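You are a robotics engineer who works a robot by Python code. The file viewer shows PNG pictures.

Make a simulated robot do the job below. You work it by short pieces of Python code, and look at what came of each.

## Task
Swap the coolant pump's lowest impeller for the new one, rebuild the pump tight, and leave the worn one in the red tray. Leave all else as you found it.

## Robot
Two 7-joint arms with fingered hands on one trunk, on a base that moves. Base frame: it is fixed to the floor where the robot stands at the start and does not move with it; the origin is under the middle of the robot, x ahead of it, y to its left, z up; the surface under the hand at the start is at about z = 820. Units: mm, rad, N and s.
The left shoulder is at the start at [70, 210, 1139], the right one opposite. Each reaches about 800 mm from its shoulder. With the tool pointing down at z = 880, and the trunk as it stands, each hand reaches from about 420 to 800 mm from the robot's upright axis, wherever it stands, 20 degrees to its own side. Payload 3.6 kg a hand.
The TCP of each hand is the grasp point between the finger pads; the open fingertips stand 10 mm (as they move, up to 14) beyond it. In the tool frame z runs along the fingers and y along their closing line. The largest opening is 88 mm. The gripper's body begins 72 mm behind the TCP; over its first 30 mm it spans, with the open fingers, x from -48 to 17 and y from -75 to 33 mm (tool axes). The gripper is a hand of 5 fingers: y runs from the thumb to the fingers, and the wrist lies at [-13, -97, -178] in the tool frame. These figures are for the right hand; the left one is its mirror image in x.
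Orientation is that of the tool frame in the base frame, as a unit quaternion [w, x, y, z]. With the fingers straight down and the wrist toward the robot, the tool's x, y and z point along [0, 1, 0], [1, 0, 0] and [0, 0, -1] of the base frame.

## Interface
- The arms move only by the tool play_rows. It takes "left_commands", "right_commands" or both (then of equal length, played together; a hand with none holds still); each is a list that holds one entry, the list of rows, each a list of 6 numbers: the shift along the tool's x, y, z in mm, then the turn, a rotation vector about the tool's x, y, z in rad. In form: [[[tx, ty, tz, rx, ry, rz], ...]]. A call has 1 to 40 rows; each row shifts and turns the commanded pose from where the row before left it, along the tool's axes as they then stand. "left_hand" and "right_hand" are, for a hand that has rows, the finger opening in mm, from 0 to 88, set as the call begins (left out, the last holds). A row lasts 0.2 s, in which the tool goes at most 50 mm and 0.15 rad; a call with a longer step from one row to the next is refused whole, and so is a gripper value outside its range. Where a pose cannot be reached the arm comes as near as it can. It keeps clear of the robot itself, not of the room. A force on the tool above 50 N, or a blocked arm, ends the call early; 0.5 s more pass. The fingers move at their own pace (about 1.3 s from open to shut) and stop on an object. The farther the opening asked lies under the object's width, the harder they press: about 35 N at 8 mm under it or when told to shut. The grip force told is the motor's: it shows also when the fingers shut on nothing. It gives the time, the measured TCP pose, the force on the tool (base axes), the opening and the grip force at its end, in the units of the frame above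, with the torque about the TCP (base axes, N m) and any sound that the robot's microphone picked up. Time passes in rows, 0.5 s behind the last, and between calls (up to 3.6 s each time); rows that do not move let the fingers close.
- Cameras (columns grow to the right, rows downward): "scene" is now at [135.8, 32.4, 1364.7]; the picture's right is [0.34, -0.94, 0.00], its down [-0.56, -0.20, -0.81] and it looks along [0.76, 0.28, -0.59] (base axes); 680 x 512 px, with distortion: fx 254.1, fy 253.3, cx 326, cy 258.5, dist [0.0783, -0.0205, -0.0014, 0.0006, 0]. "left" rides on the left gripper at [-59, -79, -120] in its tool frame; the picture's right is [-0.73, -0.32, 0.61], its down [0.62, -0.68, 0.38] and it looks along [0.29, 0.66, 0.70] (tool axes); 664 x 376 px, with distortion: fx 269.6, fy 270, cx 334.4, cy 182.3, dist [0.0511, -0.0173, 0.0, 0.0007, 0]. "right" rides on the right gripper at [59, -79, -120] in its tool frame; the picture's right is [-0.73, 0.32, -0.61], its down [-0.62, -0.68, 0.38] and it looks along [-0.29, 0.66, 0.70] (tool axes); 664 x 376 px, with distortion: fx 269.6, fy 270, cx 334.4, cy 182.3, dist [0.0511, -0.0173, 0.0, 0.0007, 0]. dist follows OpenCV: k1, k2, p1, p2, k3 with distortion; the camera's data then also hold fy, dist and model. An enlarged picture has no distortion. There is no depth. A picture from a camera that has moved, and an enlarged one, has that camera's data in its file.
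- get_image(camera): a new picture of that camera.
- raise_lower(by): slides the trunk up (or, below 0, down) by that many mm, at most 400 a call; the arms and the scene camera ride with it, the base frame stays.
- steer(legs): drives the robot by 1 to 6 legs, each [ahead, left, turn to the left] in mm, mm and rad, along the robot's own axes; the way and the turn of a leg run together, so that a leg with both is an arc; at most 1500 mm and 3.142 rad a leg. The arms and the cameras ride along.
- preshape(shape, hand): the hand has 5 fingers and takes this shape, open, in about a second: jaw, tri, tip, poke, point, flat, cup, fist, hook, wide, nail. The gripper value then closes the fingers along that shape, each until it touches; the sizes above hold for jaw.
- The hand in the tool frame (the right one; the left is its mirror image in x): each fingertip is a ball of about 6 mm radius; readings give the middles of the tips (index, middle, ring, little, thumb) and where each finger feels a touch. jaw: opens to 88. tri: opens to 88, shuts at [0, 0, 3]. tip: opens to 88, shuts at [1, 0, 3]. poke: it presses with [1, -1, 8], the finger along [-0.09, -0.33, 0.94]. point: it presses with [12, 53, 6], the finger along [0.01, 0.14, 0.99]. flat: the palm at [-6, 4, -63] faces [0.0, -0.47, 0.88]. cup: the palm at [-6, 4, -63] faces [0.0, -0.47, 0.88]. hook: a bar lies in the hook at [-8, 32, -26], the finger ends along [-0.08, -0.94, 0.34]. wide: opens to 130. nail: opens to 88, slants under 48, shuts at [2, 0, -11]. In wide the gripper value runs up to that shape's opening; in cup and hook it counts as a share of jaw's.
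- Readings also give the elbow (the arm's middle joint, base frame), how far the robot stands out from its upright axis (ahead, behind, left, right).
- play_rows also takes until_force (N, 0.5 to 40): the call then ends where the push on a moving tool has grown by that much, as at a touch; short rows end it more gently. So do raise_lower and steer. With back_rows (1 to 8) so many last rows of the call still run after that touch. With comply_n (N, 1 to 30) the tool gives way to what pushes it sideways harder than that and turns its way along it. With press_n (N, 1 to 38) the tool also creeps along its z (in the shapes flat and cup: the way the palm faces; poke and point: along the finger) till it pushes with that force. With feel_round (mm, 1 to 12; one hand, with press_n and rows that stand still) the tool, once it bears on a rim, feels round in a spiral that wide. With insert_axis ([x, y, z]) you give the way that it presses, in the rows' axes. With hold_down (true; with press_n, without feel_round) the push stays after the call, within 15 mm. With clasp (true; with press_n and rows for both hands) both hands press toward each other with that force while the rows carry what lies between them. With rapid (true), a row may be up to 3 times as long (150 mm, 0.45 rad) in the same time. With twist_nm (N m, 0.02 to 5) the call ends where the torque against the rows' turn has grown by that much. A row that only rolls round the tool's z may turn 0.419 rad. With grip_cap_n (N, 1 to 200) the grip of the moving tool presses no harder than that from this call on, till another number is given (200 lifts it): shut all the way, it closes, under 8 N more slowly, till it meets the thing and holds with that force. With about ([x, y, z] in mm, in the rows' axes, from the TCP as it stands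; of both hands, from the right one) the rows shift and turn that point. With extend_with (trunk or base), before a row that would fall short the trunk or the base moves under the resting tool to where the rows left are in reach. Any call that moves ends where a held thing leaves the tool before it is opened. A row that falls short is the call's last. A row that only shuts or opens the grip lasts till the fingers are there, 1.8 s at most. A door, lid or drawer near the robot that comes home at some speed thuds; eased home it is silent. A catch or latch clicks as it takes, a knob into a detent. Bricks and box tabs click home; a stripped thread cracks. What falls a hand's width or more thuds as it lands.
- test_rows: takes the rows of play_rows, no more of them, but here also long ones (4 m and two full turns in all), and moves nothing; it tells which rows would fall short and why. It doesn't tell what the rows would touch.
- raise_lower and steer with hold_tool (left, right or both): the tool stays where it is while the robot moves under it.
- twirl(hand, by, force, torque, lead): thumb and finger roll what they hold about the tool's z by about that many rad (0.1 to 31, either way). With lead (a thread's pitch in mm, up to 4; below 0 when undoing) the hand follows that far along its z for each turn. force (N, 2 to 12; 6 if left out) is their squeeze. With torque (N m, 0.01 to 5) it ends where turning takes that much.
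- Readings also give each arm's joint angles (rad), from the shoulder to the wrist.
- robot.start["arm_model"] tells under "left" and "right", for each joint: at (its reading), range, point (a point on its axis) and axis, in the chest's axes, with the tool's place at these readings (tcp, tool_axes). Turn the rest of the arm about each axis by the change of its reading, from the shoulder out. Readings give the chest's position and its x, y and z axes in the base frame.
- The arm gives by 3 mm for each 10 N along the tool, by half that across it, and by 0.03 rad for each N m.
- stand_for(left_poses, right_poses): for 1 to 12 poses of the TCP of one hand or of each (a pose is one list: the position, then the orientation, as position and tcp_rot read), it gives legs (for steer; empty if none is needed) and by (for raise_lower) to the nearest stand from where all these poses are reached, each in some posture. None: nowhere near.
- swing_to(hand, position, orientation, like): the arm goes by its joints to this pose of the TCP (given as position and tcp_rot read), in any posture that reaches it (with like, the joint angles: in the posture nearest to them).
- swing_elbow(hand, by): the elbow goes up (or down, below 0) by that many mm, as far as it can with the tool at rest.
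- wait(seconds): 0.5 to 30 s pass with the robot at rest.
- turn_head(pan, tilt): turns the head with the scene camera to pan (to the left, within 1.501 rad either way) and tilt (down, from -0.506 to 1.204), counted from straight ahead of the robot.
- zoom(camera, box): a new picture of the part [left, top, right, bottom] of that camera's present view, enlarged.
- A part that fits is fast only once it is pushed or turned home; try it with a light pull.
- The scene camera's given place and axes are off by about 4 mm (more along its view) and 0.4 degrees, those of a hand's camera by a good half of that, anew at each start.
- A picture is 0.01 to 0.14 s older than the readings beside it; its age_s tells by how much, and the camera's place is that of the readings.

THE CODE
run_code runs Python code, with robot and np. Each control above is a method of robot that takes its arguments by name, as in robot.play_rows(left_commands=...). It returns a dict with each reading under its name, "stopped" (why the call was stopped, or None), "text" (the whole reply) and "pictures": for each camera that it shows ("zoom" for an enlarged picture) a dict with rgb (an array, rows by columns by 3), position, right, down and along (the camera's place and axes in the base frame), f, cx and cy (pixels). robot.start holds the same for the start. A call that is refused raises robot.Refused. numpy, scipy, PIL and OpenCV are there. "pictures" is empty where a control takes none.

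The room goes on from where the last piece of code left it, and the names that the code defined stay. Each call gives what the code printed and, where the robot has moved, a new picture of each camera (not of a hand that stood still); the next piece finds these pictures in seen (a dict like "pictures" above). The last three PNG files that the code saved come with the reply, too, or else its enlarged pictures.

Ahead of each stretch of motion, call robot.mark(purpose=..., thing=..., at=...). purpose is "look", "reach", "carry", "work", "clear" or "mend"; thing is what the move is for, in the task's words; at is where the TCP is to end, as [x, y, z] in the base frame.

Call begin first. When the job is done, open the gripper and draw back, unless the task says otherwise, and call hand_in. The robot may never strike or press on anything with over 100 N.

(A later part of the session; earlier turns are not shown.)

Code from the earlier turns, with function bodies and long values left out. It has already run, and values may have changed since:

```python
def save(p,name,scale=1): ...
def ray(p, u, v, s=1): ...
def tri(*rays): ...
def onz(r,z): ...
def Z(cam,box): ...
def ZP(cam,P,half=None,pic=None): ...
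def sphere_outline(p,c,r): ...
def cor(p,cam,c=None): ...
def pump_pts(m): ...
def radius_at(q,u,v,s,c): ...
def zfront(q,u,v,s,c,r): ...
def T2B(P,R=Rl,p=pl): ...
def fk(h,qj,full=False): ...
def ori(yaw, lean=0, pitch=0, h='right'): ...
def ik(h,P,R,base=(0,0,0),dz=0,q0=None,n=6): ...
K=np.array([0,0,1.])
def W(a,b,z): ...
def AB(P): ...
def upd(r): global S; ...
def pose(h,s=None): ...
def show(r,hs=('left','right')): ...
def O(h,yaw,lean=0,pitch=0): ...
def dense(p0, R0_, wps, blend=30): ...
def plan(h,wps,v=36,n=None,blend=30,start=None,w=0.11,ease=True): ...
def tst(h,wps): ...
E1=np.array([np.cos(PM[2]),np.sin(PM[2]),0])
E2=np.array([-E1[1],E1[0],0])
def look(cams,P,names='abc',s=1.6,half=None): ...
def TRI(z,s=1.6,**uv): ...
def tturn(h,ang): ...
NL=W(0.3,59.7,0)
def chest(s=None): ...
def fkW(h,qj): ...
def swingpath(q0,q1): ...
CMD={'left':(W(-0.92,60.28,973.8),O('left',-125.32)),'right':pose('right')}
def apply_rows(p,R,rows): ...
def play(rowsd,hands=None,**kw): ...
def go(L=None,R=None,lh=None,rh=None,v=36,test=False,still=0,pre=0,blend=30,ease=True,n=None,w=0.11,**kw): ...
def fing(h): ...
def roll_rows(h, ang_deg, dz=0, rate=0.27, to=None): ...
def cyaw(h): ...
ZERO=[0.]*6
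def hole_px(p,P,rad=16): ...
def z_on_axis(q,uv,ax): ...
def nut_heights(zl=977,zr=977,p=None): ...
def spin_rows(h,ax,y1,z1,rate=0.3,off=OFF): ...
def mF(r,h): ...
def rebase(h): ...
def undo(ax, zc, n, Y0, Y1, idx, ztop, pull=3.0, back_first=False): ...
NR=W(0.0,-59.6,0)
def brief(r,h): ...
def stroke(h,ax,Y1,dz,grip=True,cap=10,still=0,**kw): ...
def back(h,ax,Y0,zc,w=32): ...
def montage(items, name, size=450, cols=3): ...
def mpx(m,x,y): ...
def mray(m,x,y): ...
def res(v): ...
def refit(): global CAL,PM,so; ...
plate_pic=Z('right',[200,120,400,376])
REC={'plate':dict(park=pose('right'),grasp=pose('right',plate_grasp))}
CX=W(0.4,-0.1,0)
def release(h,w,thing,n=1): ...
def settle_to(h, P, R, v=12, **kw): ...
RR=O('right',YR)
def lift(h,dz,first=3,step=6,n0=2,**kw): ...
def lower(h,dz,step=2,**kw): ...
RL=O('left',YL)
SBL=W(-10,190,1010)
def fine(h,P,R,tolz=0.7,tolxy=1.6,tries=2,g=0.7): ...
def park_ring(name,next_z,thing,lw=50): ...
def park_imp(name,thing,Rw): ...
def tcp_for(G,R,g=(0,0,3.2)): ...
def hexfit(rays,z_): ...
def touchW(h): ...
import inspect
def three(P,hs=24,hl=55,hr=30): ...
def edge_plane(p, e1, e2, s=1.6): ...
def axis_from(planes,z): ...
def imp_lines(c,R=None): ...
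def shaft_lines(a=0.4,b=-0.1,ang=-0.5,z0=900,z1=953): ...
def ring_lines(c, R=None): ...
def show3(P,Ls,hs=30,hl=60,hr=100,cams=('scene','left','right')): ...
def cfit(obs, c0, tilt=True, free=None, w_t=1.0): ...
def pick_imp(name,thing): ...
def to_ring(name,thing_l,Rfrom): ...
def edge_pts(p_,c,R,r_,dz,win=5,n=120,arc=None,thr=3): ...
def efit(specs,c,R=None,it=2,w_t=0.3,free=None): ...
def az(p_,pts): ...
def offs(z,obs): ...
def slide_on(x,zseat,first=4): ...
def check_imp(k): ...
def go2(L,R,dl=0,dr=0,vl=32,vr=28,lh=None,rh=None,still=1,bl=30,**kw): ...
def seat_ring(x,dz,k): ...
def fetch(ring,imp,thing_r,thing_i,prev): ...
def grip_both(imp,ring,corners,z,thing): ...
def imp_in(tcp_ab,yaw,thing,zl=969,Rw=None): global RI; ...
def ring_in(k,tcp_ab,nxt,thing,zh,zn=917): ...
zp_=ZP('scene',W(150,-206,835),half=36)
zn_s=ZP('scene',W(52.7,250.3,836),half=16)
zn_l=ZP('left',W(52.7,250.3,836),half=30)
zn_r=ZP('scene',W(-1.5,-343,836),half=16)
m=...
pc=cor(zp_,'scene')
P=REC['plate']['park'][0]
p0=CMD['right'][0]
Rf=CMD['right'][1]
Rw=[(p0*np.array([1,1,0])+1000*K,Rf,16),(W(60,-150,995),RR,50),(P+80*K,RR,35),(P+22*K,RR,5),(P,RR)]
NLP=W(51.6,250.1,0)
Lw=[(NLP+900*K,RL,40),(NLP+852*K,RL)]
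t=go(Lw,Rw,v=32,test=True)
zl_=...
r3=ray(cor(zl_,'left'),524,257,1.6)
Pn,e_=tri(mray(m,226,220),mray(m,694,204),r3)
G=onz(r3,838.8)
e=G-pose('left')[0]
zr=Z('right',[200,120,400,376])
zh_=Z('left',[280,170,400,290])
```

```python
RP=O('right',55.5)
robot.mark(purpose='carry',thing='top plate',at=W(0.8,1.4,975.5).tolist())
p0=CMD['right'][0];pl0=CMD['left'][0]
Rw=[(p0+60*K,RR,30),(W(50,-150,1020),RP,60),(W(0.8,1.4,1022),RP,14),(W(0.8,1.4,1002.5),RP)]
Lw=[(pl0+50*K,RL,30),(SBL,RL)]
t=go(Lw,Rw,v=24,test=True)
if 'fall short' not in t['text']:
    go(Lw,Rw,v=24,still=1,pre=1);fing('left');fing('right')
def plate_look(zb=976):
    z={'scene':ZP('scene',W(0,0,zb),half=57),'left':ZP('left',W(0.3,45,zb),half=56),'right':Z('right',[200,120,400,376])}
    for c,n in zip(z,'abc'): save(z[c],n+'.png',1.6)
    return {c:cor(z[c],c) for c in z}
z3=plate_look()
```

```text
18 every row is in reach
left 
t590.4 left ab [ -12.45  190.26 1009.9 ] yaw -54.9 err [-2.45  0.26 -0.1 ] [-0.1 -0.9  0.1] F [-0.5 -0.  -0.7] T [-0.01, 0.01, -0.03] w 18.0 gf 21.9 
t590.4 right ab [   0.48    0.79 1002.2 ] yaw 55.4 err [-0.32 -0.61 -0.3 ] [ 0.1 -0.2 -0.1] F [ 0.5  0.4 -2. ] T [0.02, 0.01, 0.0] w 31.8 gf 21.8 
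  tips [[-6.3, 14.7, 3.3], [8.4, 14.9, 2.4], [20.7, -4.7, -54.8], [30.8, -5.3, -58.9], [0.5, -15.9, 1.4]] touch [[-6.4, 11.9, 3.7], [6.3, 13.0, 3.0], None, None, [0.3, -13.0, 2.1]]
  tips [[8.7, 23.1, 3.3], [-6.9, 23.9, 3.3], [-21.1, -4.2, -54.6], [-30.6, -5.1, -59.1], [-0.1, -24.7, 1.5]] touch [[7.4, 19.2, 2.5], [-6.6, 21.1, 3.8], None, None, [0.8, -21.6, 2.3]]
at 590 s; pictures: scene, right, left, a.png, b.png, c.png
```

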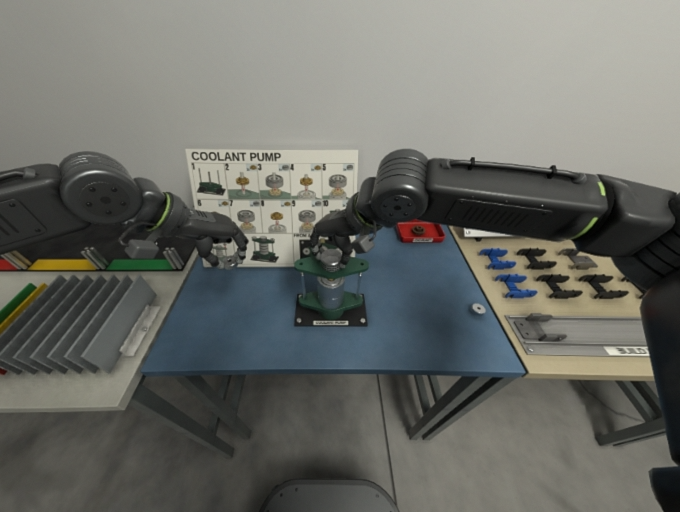

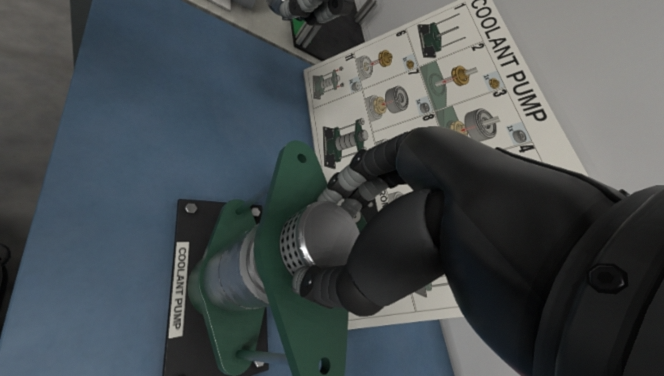

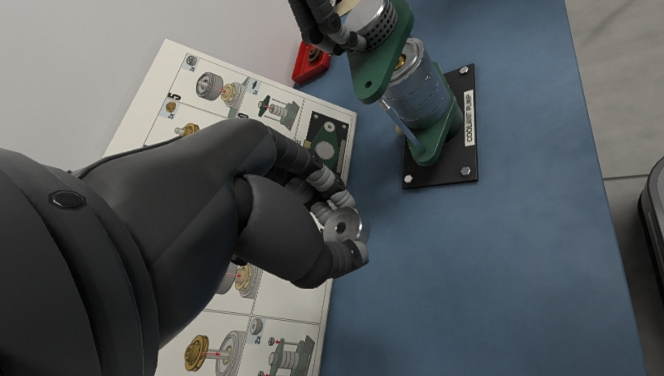

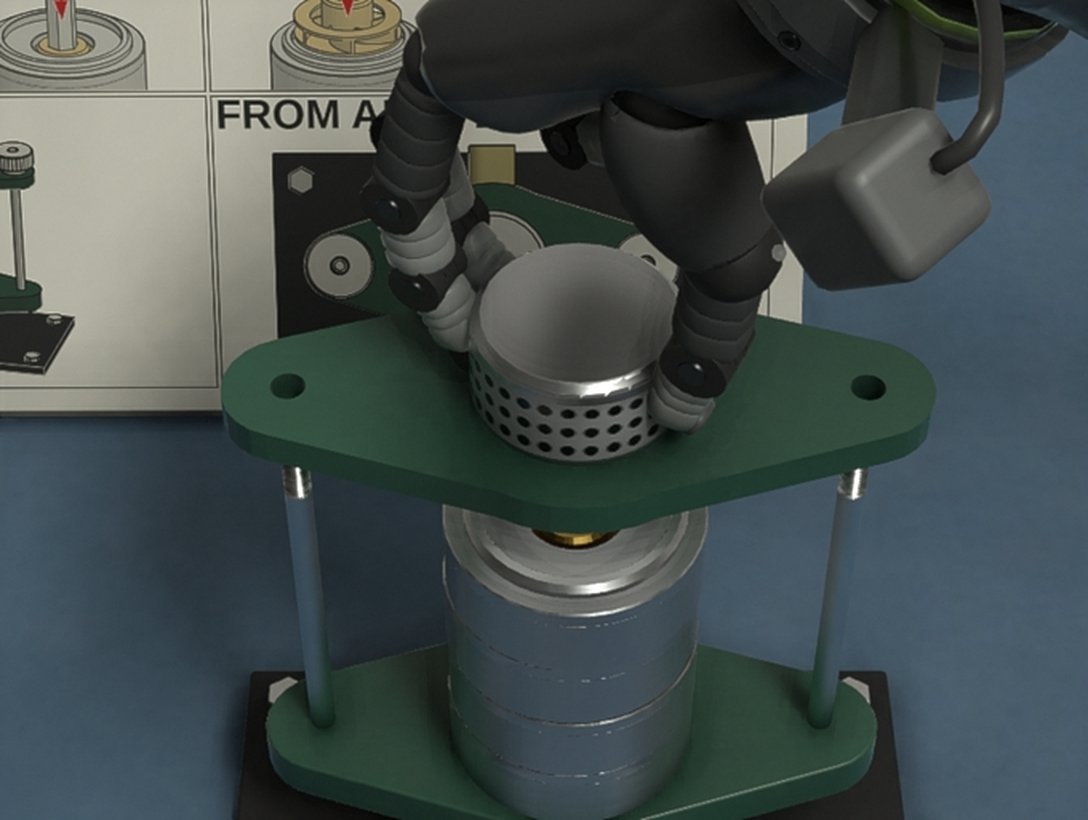

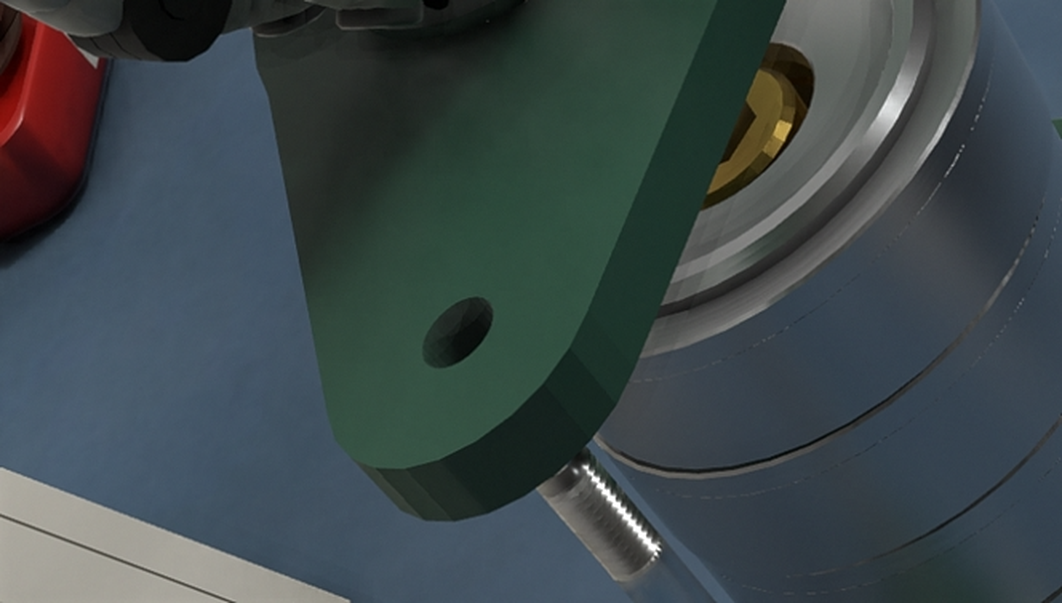

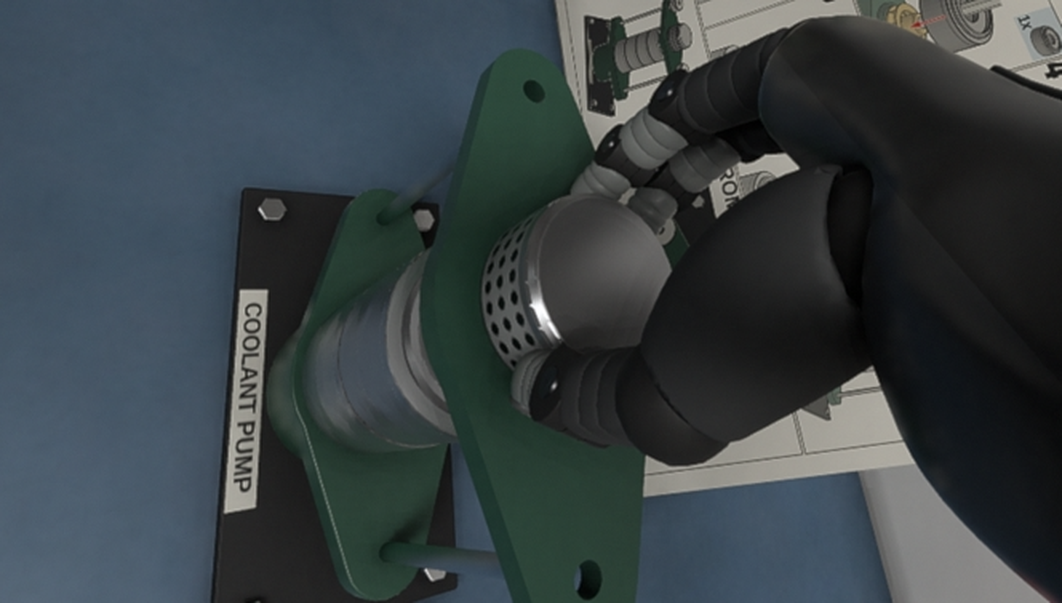

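```python
def offs(z,obs,P0=None):
    A=[];b=[];P0=CX if P0 is None else P0
    for c,(part,shaft) in obs.items():
        a1,a0=az(z[c],part),az(z[c],shaft);D=np.linalg.norm((P0-z[c]['position'])[:2])
        A.append([-np.sin(a0),np.cos(a0)]);b.append((a1-a0)*D)
    x=np.linalg.lstsq(np.array(A),np.array(b),rcond=None)[0];print('lateral',np.round(b,2),'offset a,b',x.round(2),'res',(np.array(A)@x-b).round(2));return x
xl=offs(z3,dict(scene=([(287,385)],[(297.5,490)]),left=([(458,332)],[(612,579),(662,546)]),right=([(534,91)],[(436,181)])),NL)
xr=offs(z3,dict(scene=([(868,386)],[(853,490)]),right=([(588,579)],[(490,551),(490,573)])),NR)
print(TRI(z3 if 0 else {c:z3[c] for c in z3},) if 0 else '')
for uv in [dict(scene=(287,385),left=(458,332),right=(534,91)),dict(scene=(868,386),right=(588,579))]:
    P_,e_=tri(*[ray(z3[c],*uv[c],1.6) for c in uv]);print(AB(P_),e_)
for c,uu in [('scene',[(287,385),(868,386)]),('right',[(534,91),(588,579)])]:
    h1,h2=[AB(onz(ray(z3[c],*u,1.6),987)) for u in uu];print(c,h1,h2,np.linalg.norm(h1-h2),np.degrees(np.arctan2(-(h1-h2)[0],(h1-h2)[1])))
ang=[]
for e in [[(270,100),(333,435)],[(715,0),(572,345)]]:
    h1,h2=[AB(onz(ray(z3['left'],*u,1.6),987)) for u in e];ang.append(np.degrees(np.arctan2(-(h2-h1)[0],(h2-h1)[1])))
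print(ang,np.mean(ang))
```

```text
lateral [-0.23 -1.13  1.98] offset a,b [-1.9   0.13] res [ 0.66 -0.37 -0.6 ]
lateral [-0.13 -0.95] offset a,b [-6.7   1.16] res [-0. -0.]

[ -0.3   59.   987.94] [0.52 0.1  0.44]
[ -3.1  -59.59 991.12] [0.19 0.19]
scene [  1.17  59.49 987.  ] [  0.88 -60.53 987.  ] 120.02035273037205 -0.13963939088556446
right [ -0.06  59.16 987.  ] [ -0.32 -60.35 987.  ] 119.51137256950223 -0.1257832773623888
[np.float64(17.439065496163302), np.float64(-17.632500745224743)] -0.09671762453072041
at 590 s; pictures: none, as the robot has not moved
```

```python
R_=CMD['right'][1];d=1.0*E1+0.3*E2
rows=[np.r_[R_.T@(d/2-1.5*K),0,0,0]]*2+[np.r_[R_.T@(-1.3*K),0,0,0]]*5+[np.r_[R_.T@(-2.6*K),0,0,0]]*4+[np.r_[R_.T@(-1.4*K),0,0,0]]*9
r=play({'right':rows},comply_n=1.5,until_force=8);fing('right')
z3=plate_look(962)
```

```text
t595.0 right ab [  0.64   1.88 974.2 ] yaw 55.3 err [0. 0. 0.] [0. 0. 0.] F [-1.6 -0.9  0.5] T [0.02, -0.01, 0.01] w 31.7 gf 21.7 ["stopped in row 20 (right hand): the force on the tool changed by as much as was asked; the commanded pose now lies on the row's line, as far along as "]
  tips [[8.7, 23.1, 3.3], [-6.9, 23.9, 3.3], [-21.1, -4.2, -54.6], [-30.6, -5.1, -59.1], [-0.1, -24.7, 1.5]] touch [[7.2, 19.4, 3.1], [-6.4, 21.1, 2.8], None, None, [1.1, -21.9, 1.6]]
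at 595 s; pictures: scene, right, a.png, b.png, c.png
```

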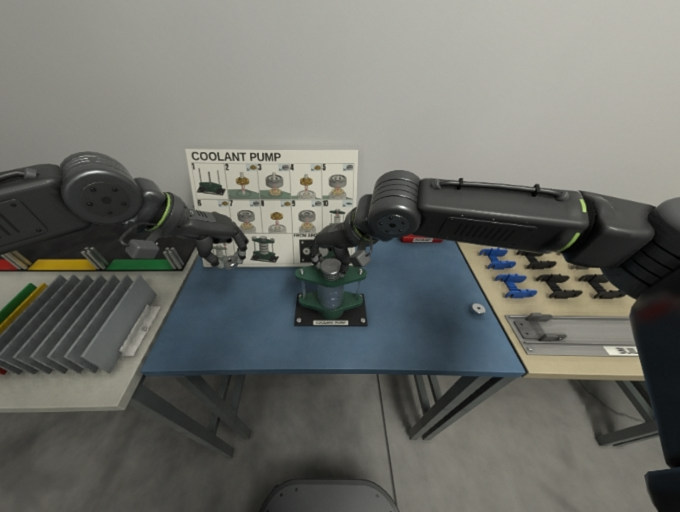

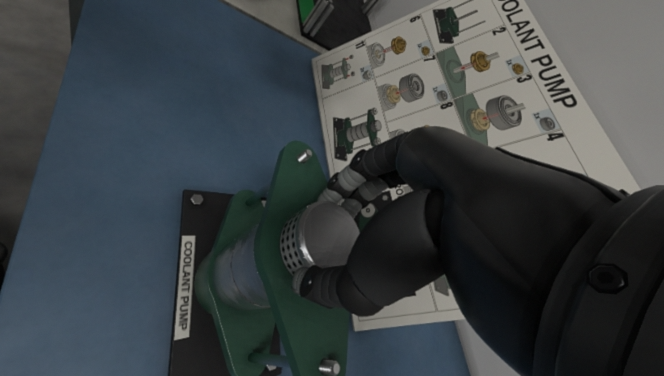

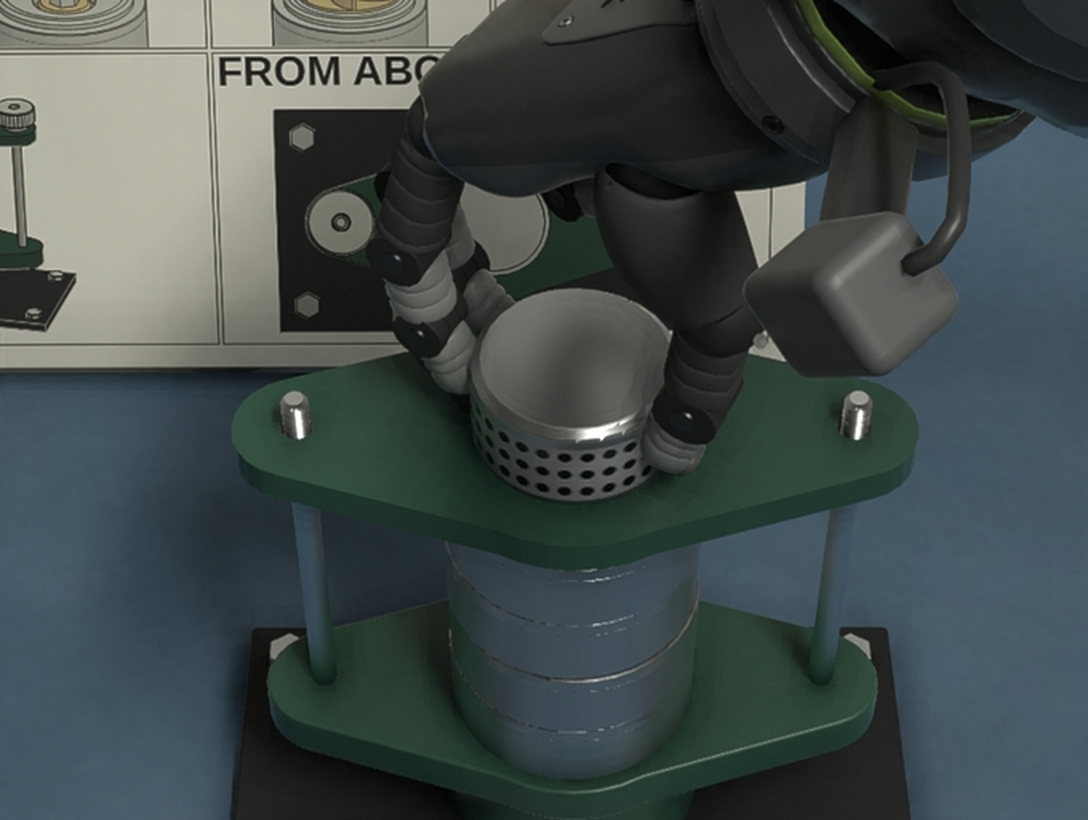

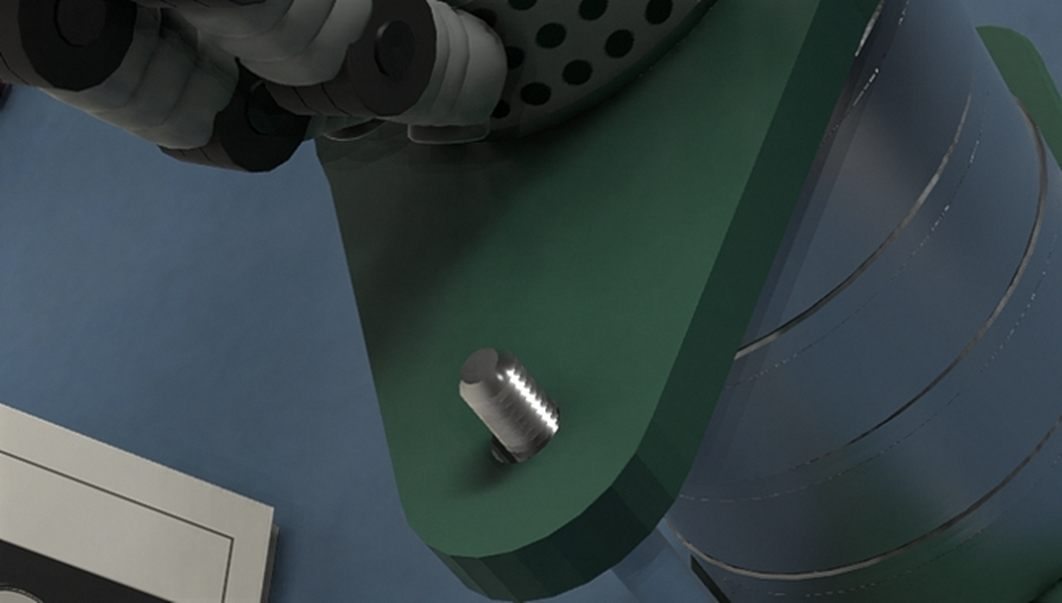

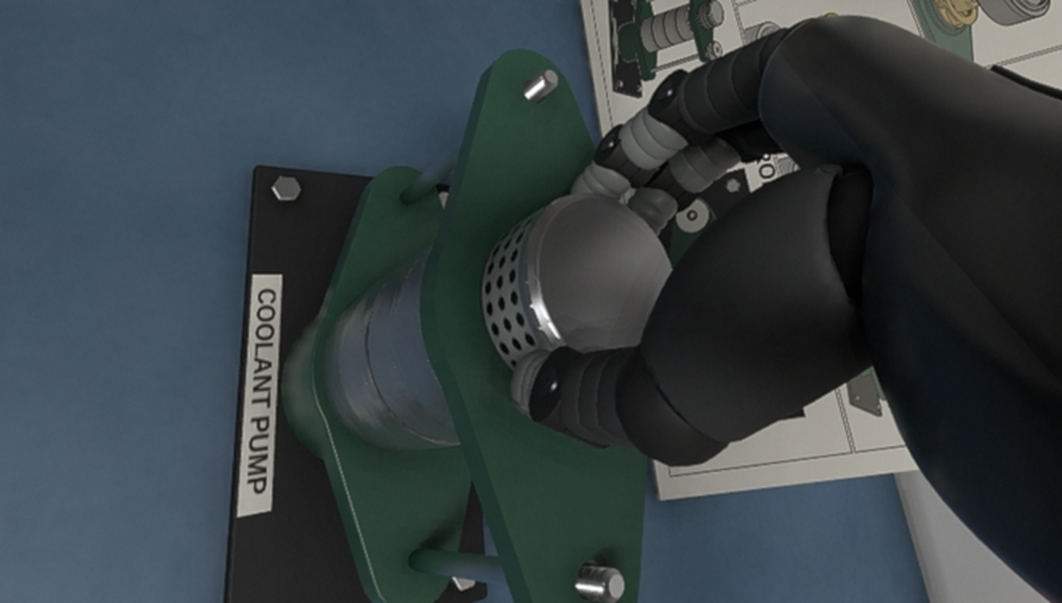

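```python
release('right',56,'top plate')
p0=CMD['right'][0];Rf=CMD['right'][1];NRP=W(-1,-343,0);RN_R=O('right',40)
robot.mark(purpose='carry',thing='left nut',at=(NL+979*K).tolist())
Rw=[(p0+42*K,Rf,20),(W(0,-200,1005),RR,60),(NRP+920*K,RN_R,45),(NRP+853*K,RN_R)]
tl=NL-1.4*E1-0.7*E2
Lw=[(tl+1011*K,RL,14),(tl+991.5*K,RL)]
go2(Lw,Rw,dl=6,vl=24,vr=34,rh=None)
fing('left')
z={'scene':ZP('scene',NL+980*K,half=18),'left':ZP('left',NL+980*K,half=60),'right':ZP('right',NRP+836*K,half=70)}
for c,n in zip(z,'abc'): save(z[c],n+'.png',1.6)
z3={c:cor(z[c],c) for c in z}
```

```text
t596.5 right ab [  0.69   1.57 973.7 ] yaw 55.3 err [ 0.05 -0.31 -0.5 ] [ 0.1 -0.   0. ] F [-0.2  0.1  0.6] T [0.0, -0.03, 0.0] w 57.4 gf 0.0 
17 rows; least gap 190 every row is in reach left 
t601.1 left ab [ -2.83  57.3  991.1 ] yaw -55.0 err [-1.73 -1.7  -0.4 ] [-0.1 -0.9 -0. ] F [ 0.1  1.  -0.1] T [-0.02, 0.02, 0.01] w 17.1 gf 22.2 
t601.1 right ab [   1.27 -342.77  851.3 ] yaw 39.9 err [ 2.27  0.23 -1.7 ] [ 0.3  0.  -0.1] F [-0.  -0.2 -0.1] T [-0.01, -0.02, -0.02] w 56.8 gf 0.1 
  tips [[-7.0, 13.6, 3.1], [8.4, 14.9, 2.4], [20.7, -4.7, -54.8], [30.8, -5.3, -58.9], [0.4, -16.7, 1.6]] touch [[-5.7, 11.9, 2.3], [6.1, 12.0, 3.0], None, None, [0.0, -12.8, 1.2]]
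at 601 s; pictures: scene, right, left, a.png, b.png, c.png
```

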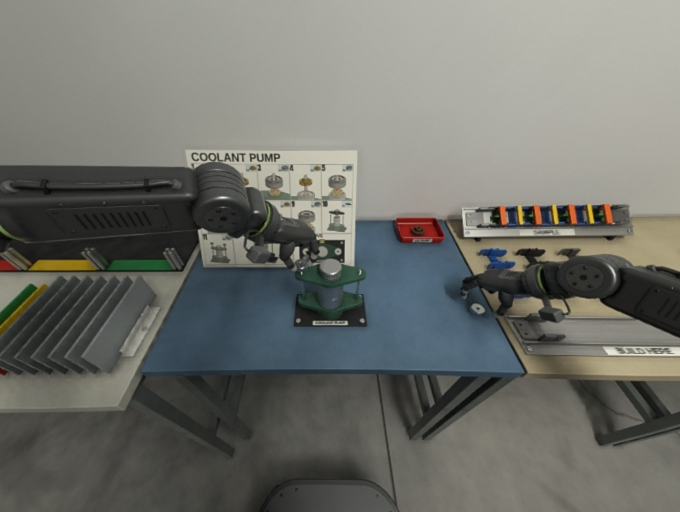

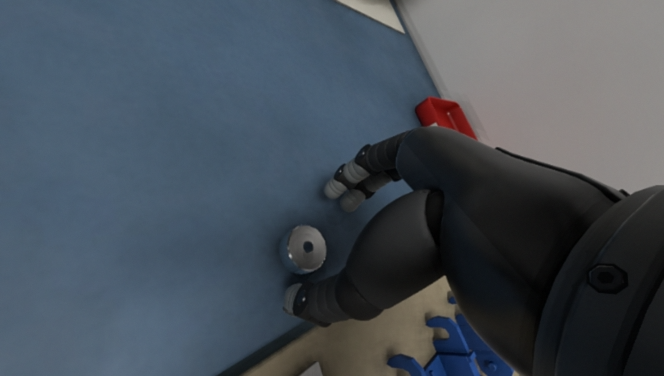

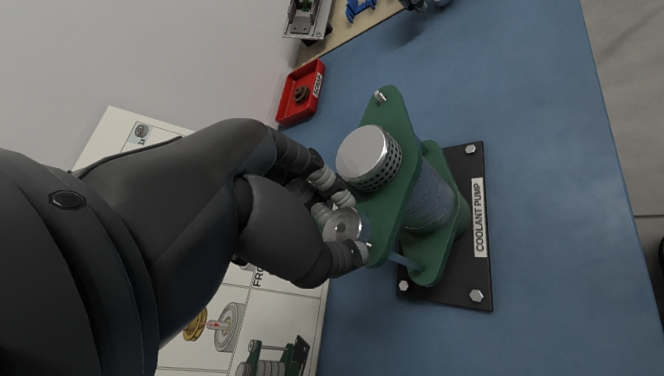

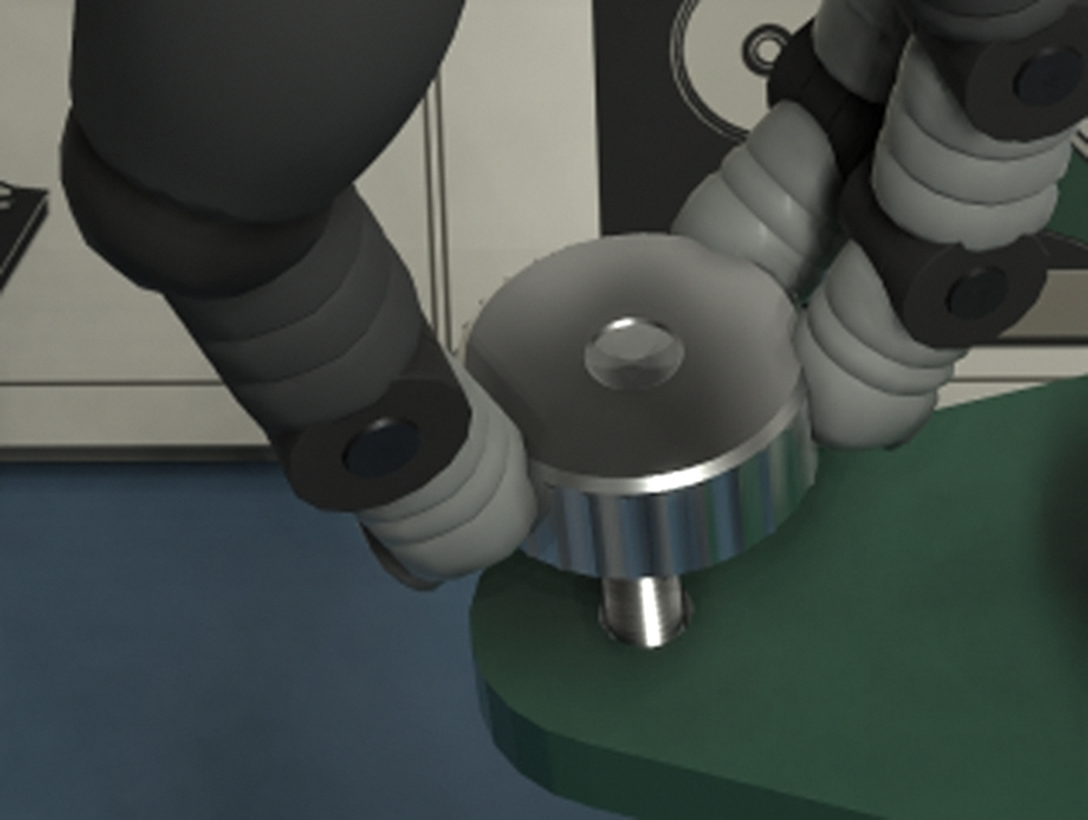

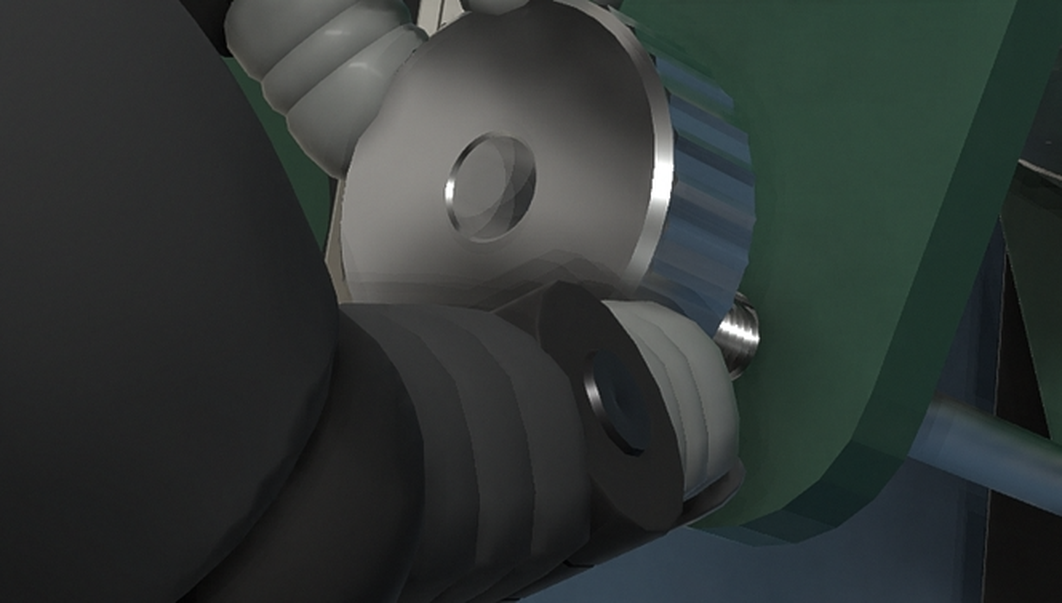

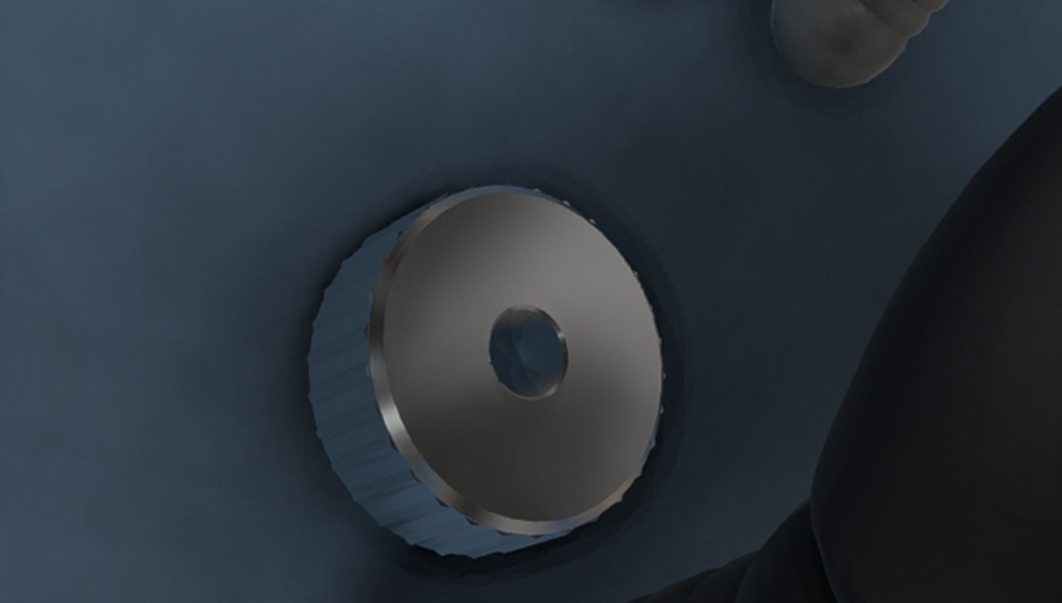

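```python
x=offs(z3,dict(scene=([(634,353)],[(604,600),(682,600)]),left=([(491,187)],[(985,410),(962,478)])),NL)
x_=offs(z3,dict(scene=([(634,353)],[(604,600),(682,600)]),left=([(491,187)],[(745,293),(728,381)])),NL)
Ph,e_=tri(ray(z3['scene'],634,353,1.6),ray(z3['left'],491,187,1.6));print(AB(Ph),e_)
obs=[(z3['scene'],[(466,355),(490,300),(560,250),(650,233),(790,305),(800,355),(780,412),(720,458),(640,479),(560,468)],12.6,0),
     (z3['left'],[(342,215),(360,135),(440,33),(590,20),(630,65),(653,150),(645,225),(620,275),(350,290)],12.6,0)]
c_,R_=cfit(obs,Ph,w_t=0.2)
print('nutR',AB(onz(ray(z3['right'],528,352,1.6),838.6)))
```

```text
lateral [-1.46 -3.4 ] offset a,b [-4.39 -2.19] res [0. 0.]
lateral [-1.46 -2.85] offset a,b [-3.15 -1.98] res [0. 0.]
[ -4.54  57.45 994.38] [0.92 0.92]
centre [ -5.74  57.64 995.29] tilt about a,b [-0.8  1. ] dz 0.0 rms 0.38 bottom [ -6.09  57.35 975.29]
nutR [  -3.2  -343.82  838.6 ]
at 601 s; pictures: none, as the robot has not moved
```

```python
G=W(-2.4,-343.6,835.5);e=G-pose('right')[0];exy=e*np.array([1,1,0])
Rw=[(CMD['right'][0]+0.8*exy+0.35*e[2]*K,RN_R,3),(CMD['right'][0]+0.8*exy+(e[2]-0.3)*K,RN_R)]
Lw=[(CMD['left'][0]+3.5*E1+1.8*E2-3.5*K,RL)]
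go(Lw,Rw,v=6,rh=40)
print('right off',AB(pose('right')[0])-AB(G))
z={'scene':ZP('scene',NL+980*K,half=18),'left':ZP('left',NL+980*K,half=60),'right':ZP('right',NRP+836*K,half=70)}
for c,n in zip(z,'abc'): save(z[c],n+'.png',1.6)
z3={c:cor(z[c],c) for c in z}
```

```text
t602.7 left ab [  0.63  60.22 987.1 ] yaw -55.0 err [-1.77 -0.58 -0.9 ] [-0.1 -0.9 -0. ] F [-0.9  0.1 -0.5] T [0.02, -0.01, 0.02] w 17.6 gf 22.2 
t602.7 right ab [  -2.36 -344.05  835.9 ] yaw 39.9 err [ 1.57 -0.39 -1.  ] [ 0.3  0.  -0.1] F [ 0.2  0.1 -0.7] T [0.0, -0.01, 0.01] w 39.6 gf 0.0 
right off [ 0.04 -0.45  0.4 ]
at 603 s; pictures: scene, right, left, a.png, b.png, c.png
```

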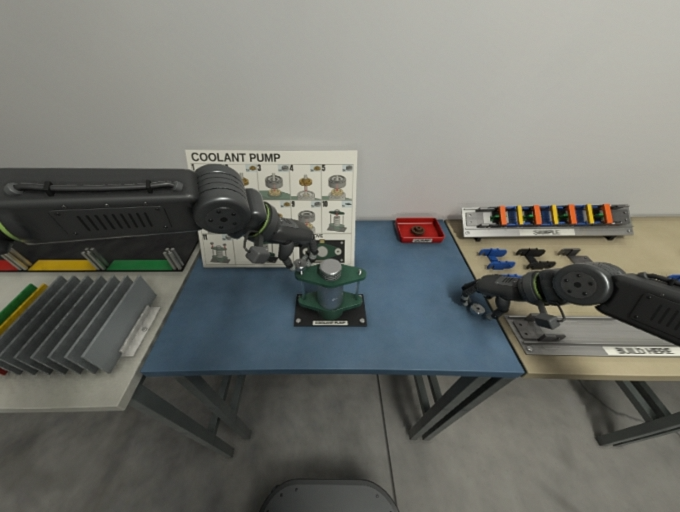

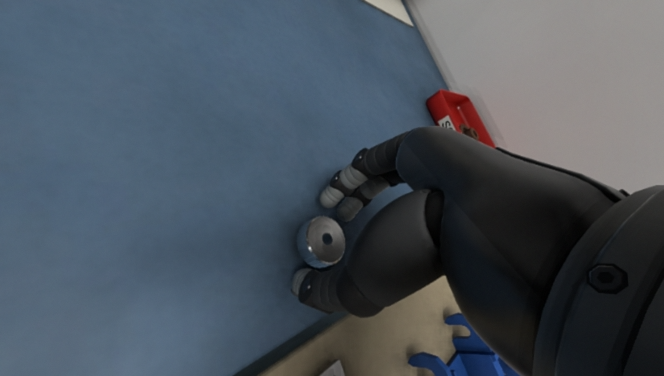

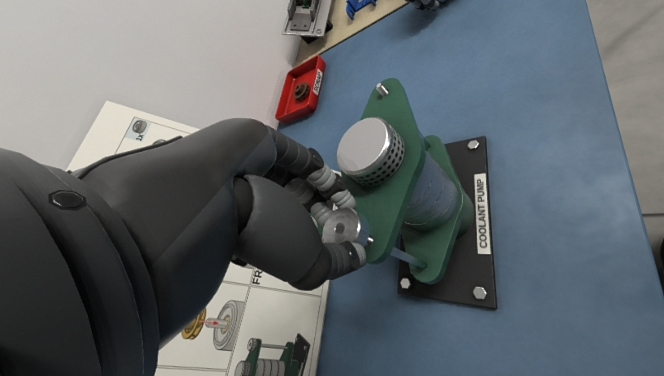

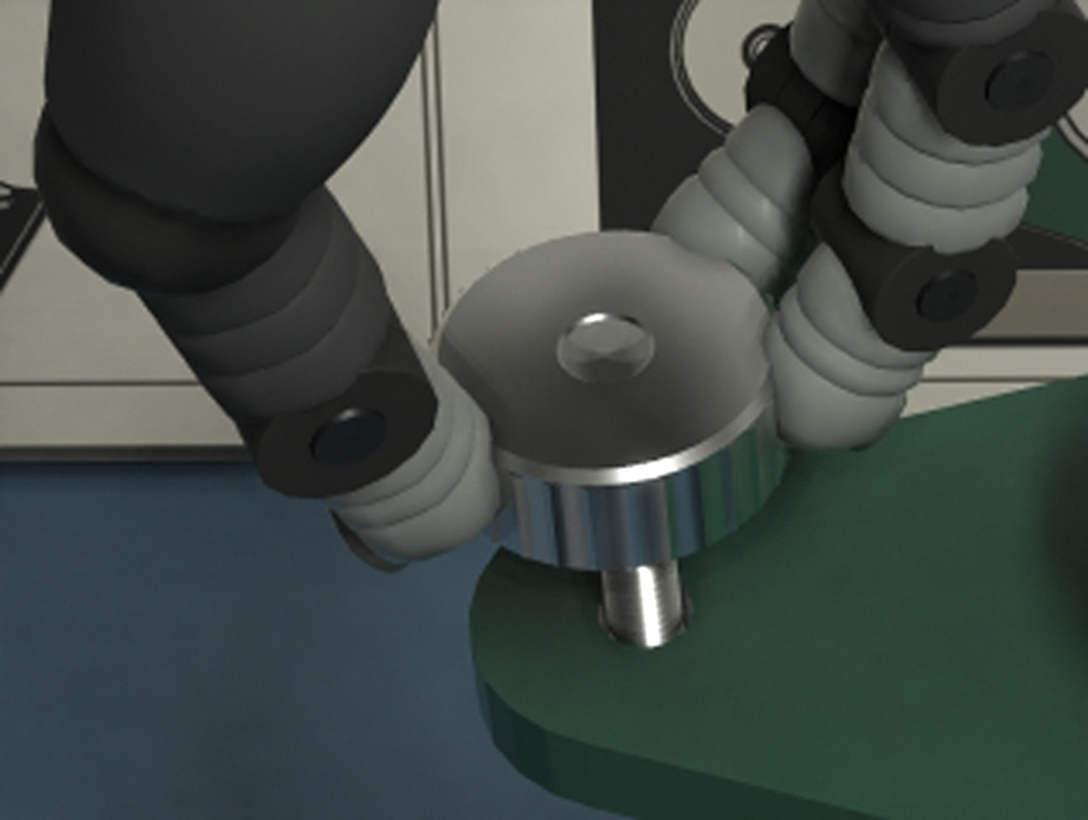

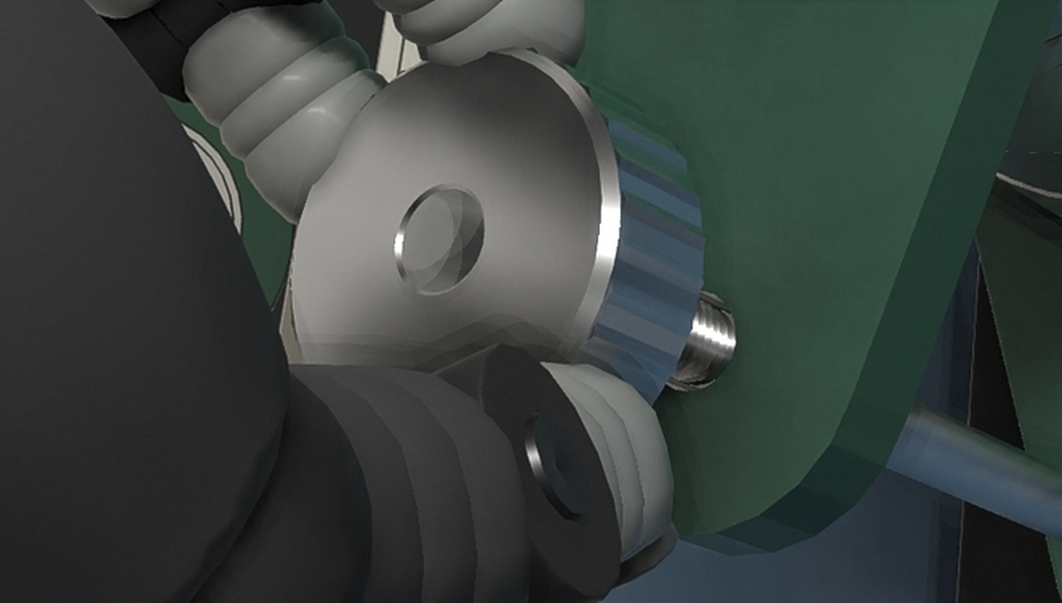

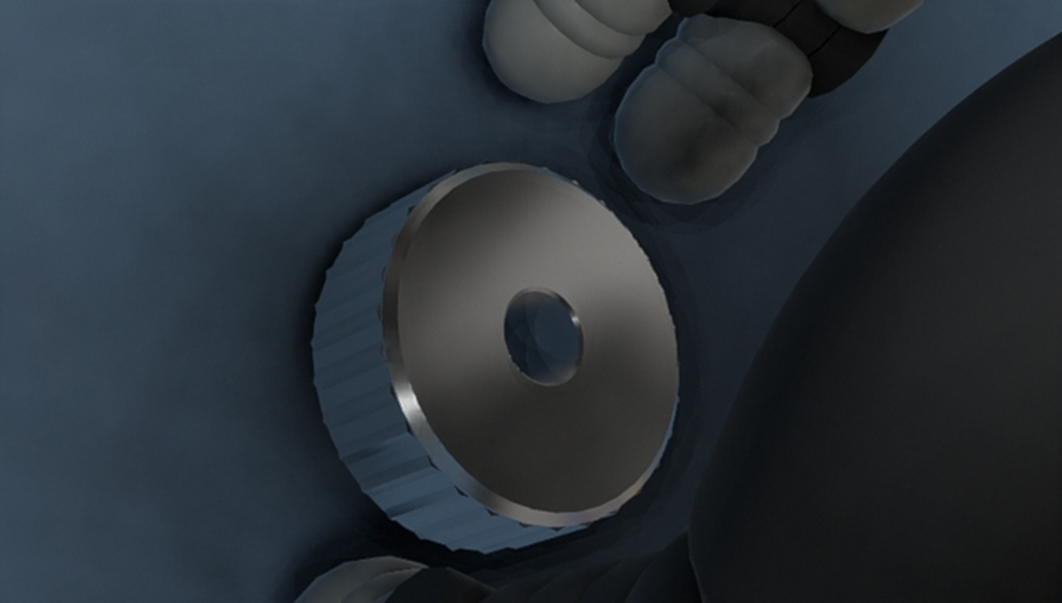

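```python
x=offs(z3,dict(scene=([(606,348)],[(603,600),(682,600)]),left=([(439,239)],[(716,293),(680,389)])),NL)
x_=offs(z3,dict(scene=([(606,348)],[(603,600),(682,600)]),left=([(439,239)],[(985,434),(960,500)])),NL)
xm=0.75*x+0.25*x_
if np.linalg.norm(xm)<1.6:
    R_=CMD['left'][1];d=-(xm[0]*E1+xm[1]*E2)*0.8
    rows=[np.r_[R_.T@(d/2-1.0*K),0,0,0]]*2+[np.r_[R_.T@(-1.1*K),0,0,0]]*10
    r=play({'left':rows},comply_n=1.5,until_force=3.5,grip_cap_n=12);fing('left')
    z={'scene':ZP('scene',NL+975*K,half=18),'left':ZP('left',NL+975*K,half=60)}
    for c,n in zip(z,'abc'): save(z[c],n+'.png',1.6)
    print(nut_heights(982,977)[0])
```

```text
lateral [0.55 0.79] offset a,b [0.56 0.65] res [0. 0.]
lateral [0.55 0.52] offset a,b [-0.02  0.55] res [0. 0.]
t605.8 left ab [  1.    60.67 977.2 ] yaw -55.0 err [0. 0. 0.] [0. 0. 0.] F [ 0.9  0.6 -0.8] T [0.01, -0.03, 0.0] w 19.7 gf 12.0 ["stopped in row 12 (left hand): the force on the tool changed by as much as was asked; the commanded pose now lies on the row's line, as far along as t"]
  tips [[-8.0, 15.6, 3.3], [8.4, 14.9, 2.4], [20.7, -4.7, -54.8], [30.8, -5.3, -58.9], [0.3, -17.3, 1.6]] touch [[-6.2, 11.3, 3.4], [6.7, 11.7, 2.7], None, None, [0.7, -12.9, 1.9]]
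[987.32 972.78]
at 606 s; pictures: scene, left, a.png, b.png
```

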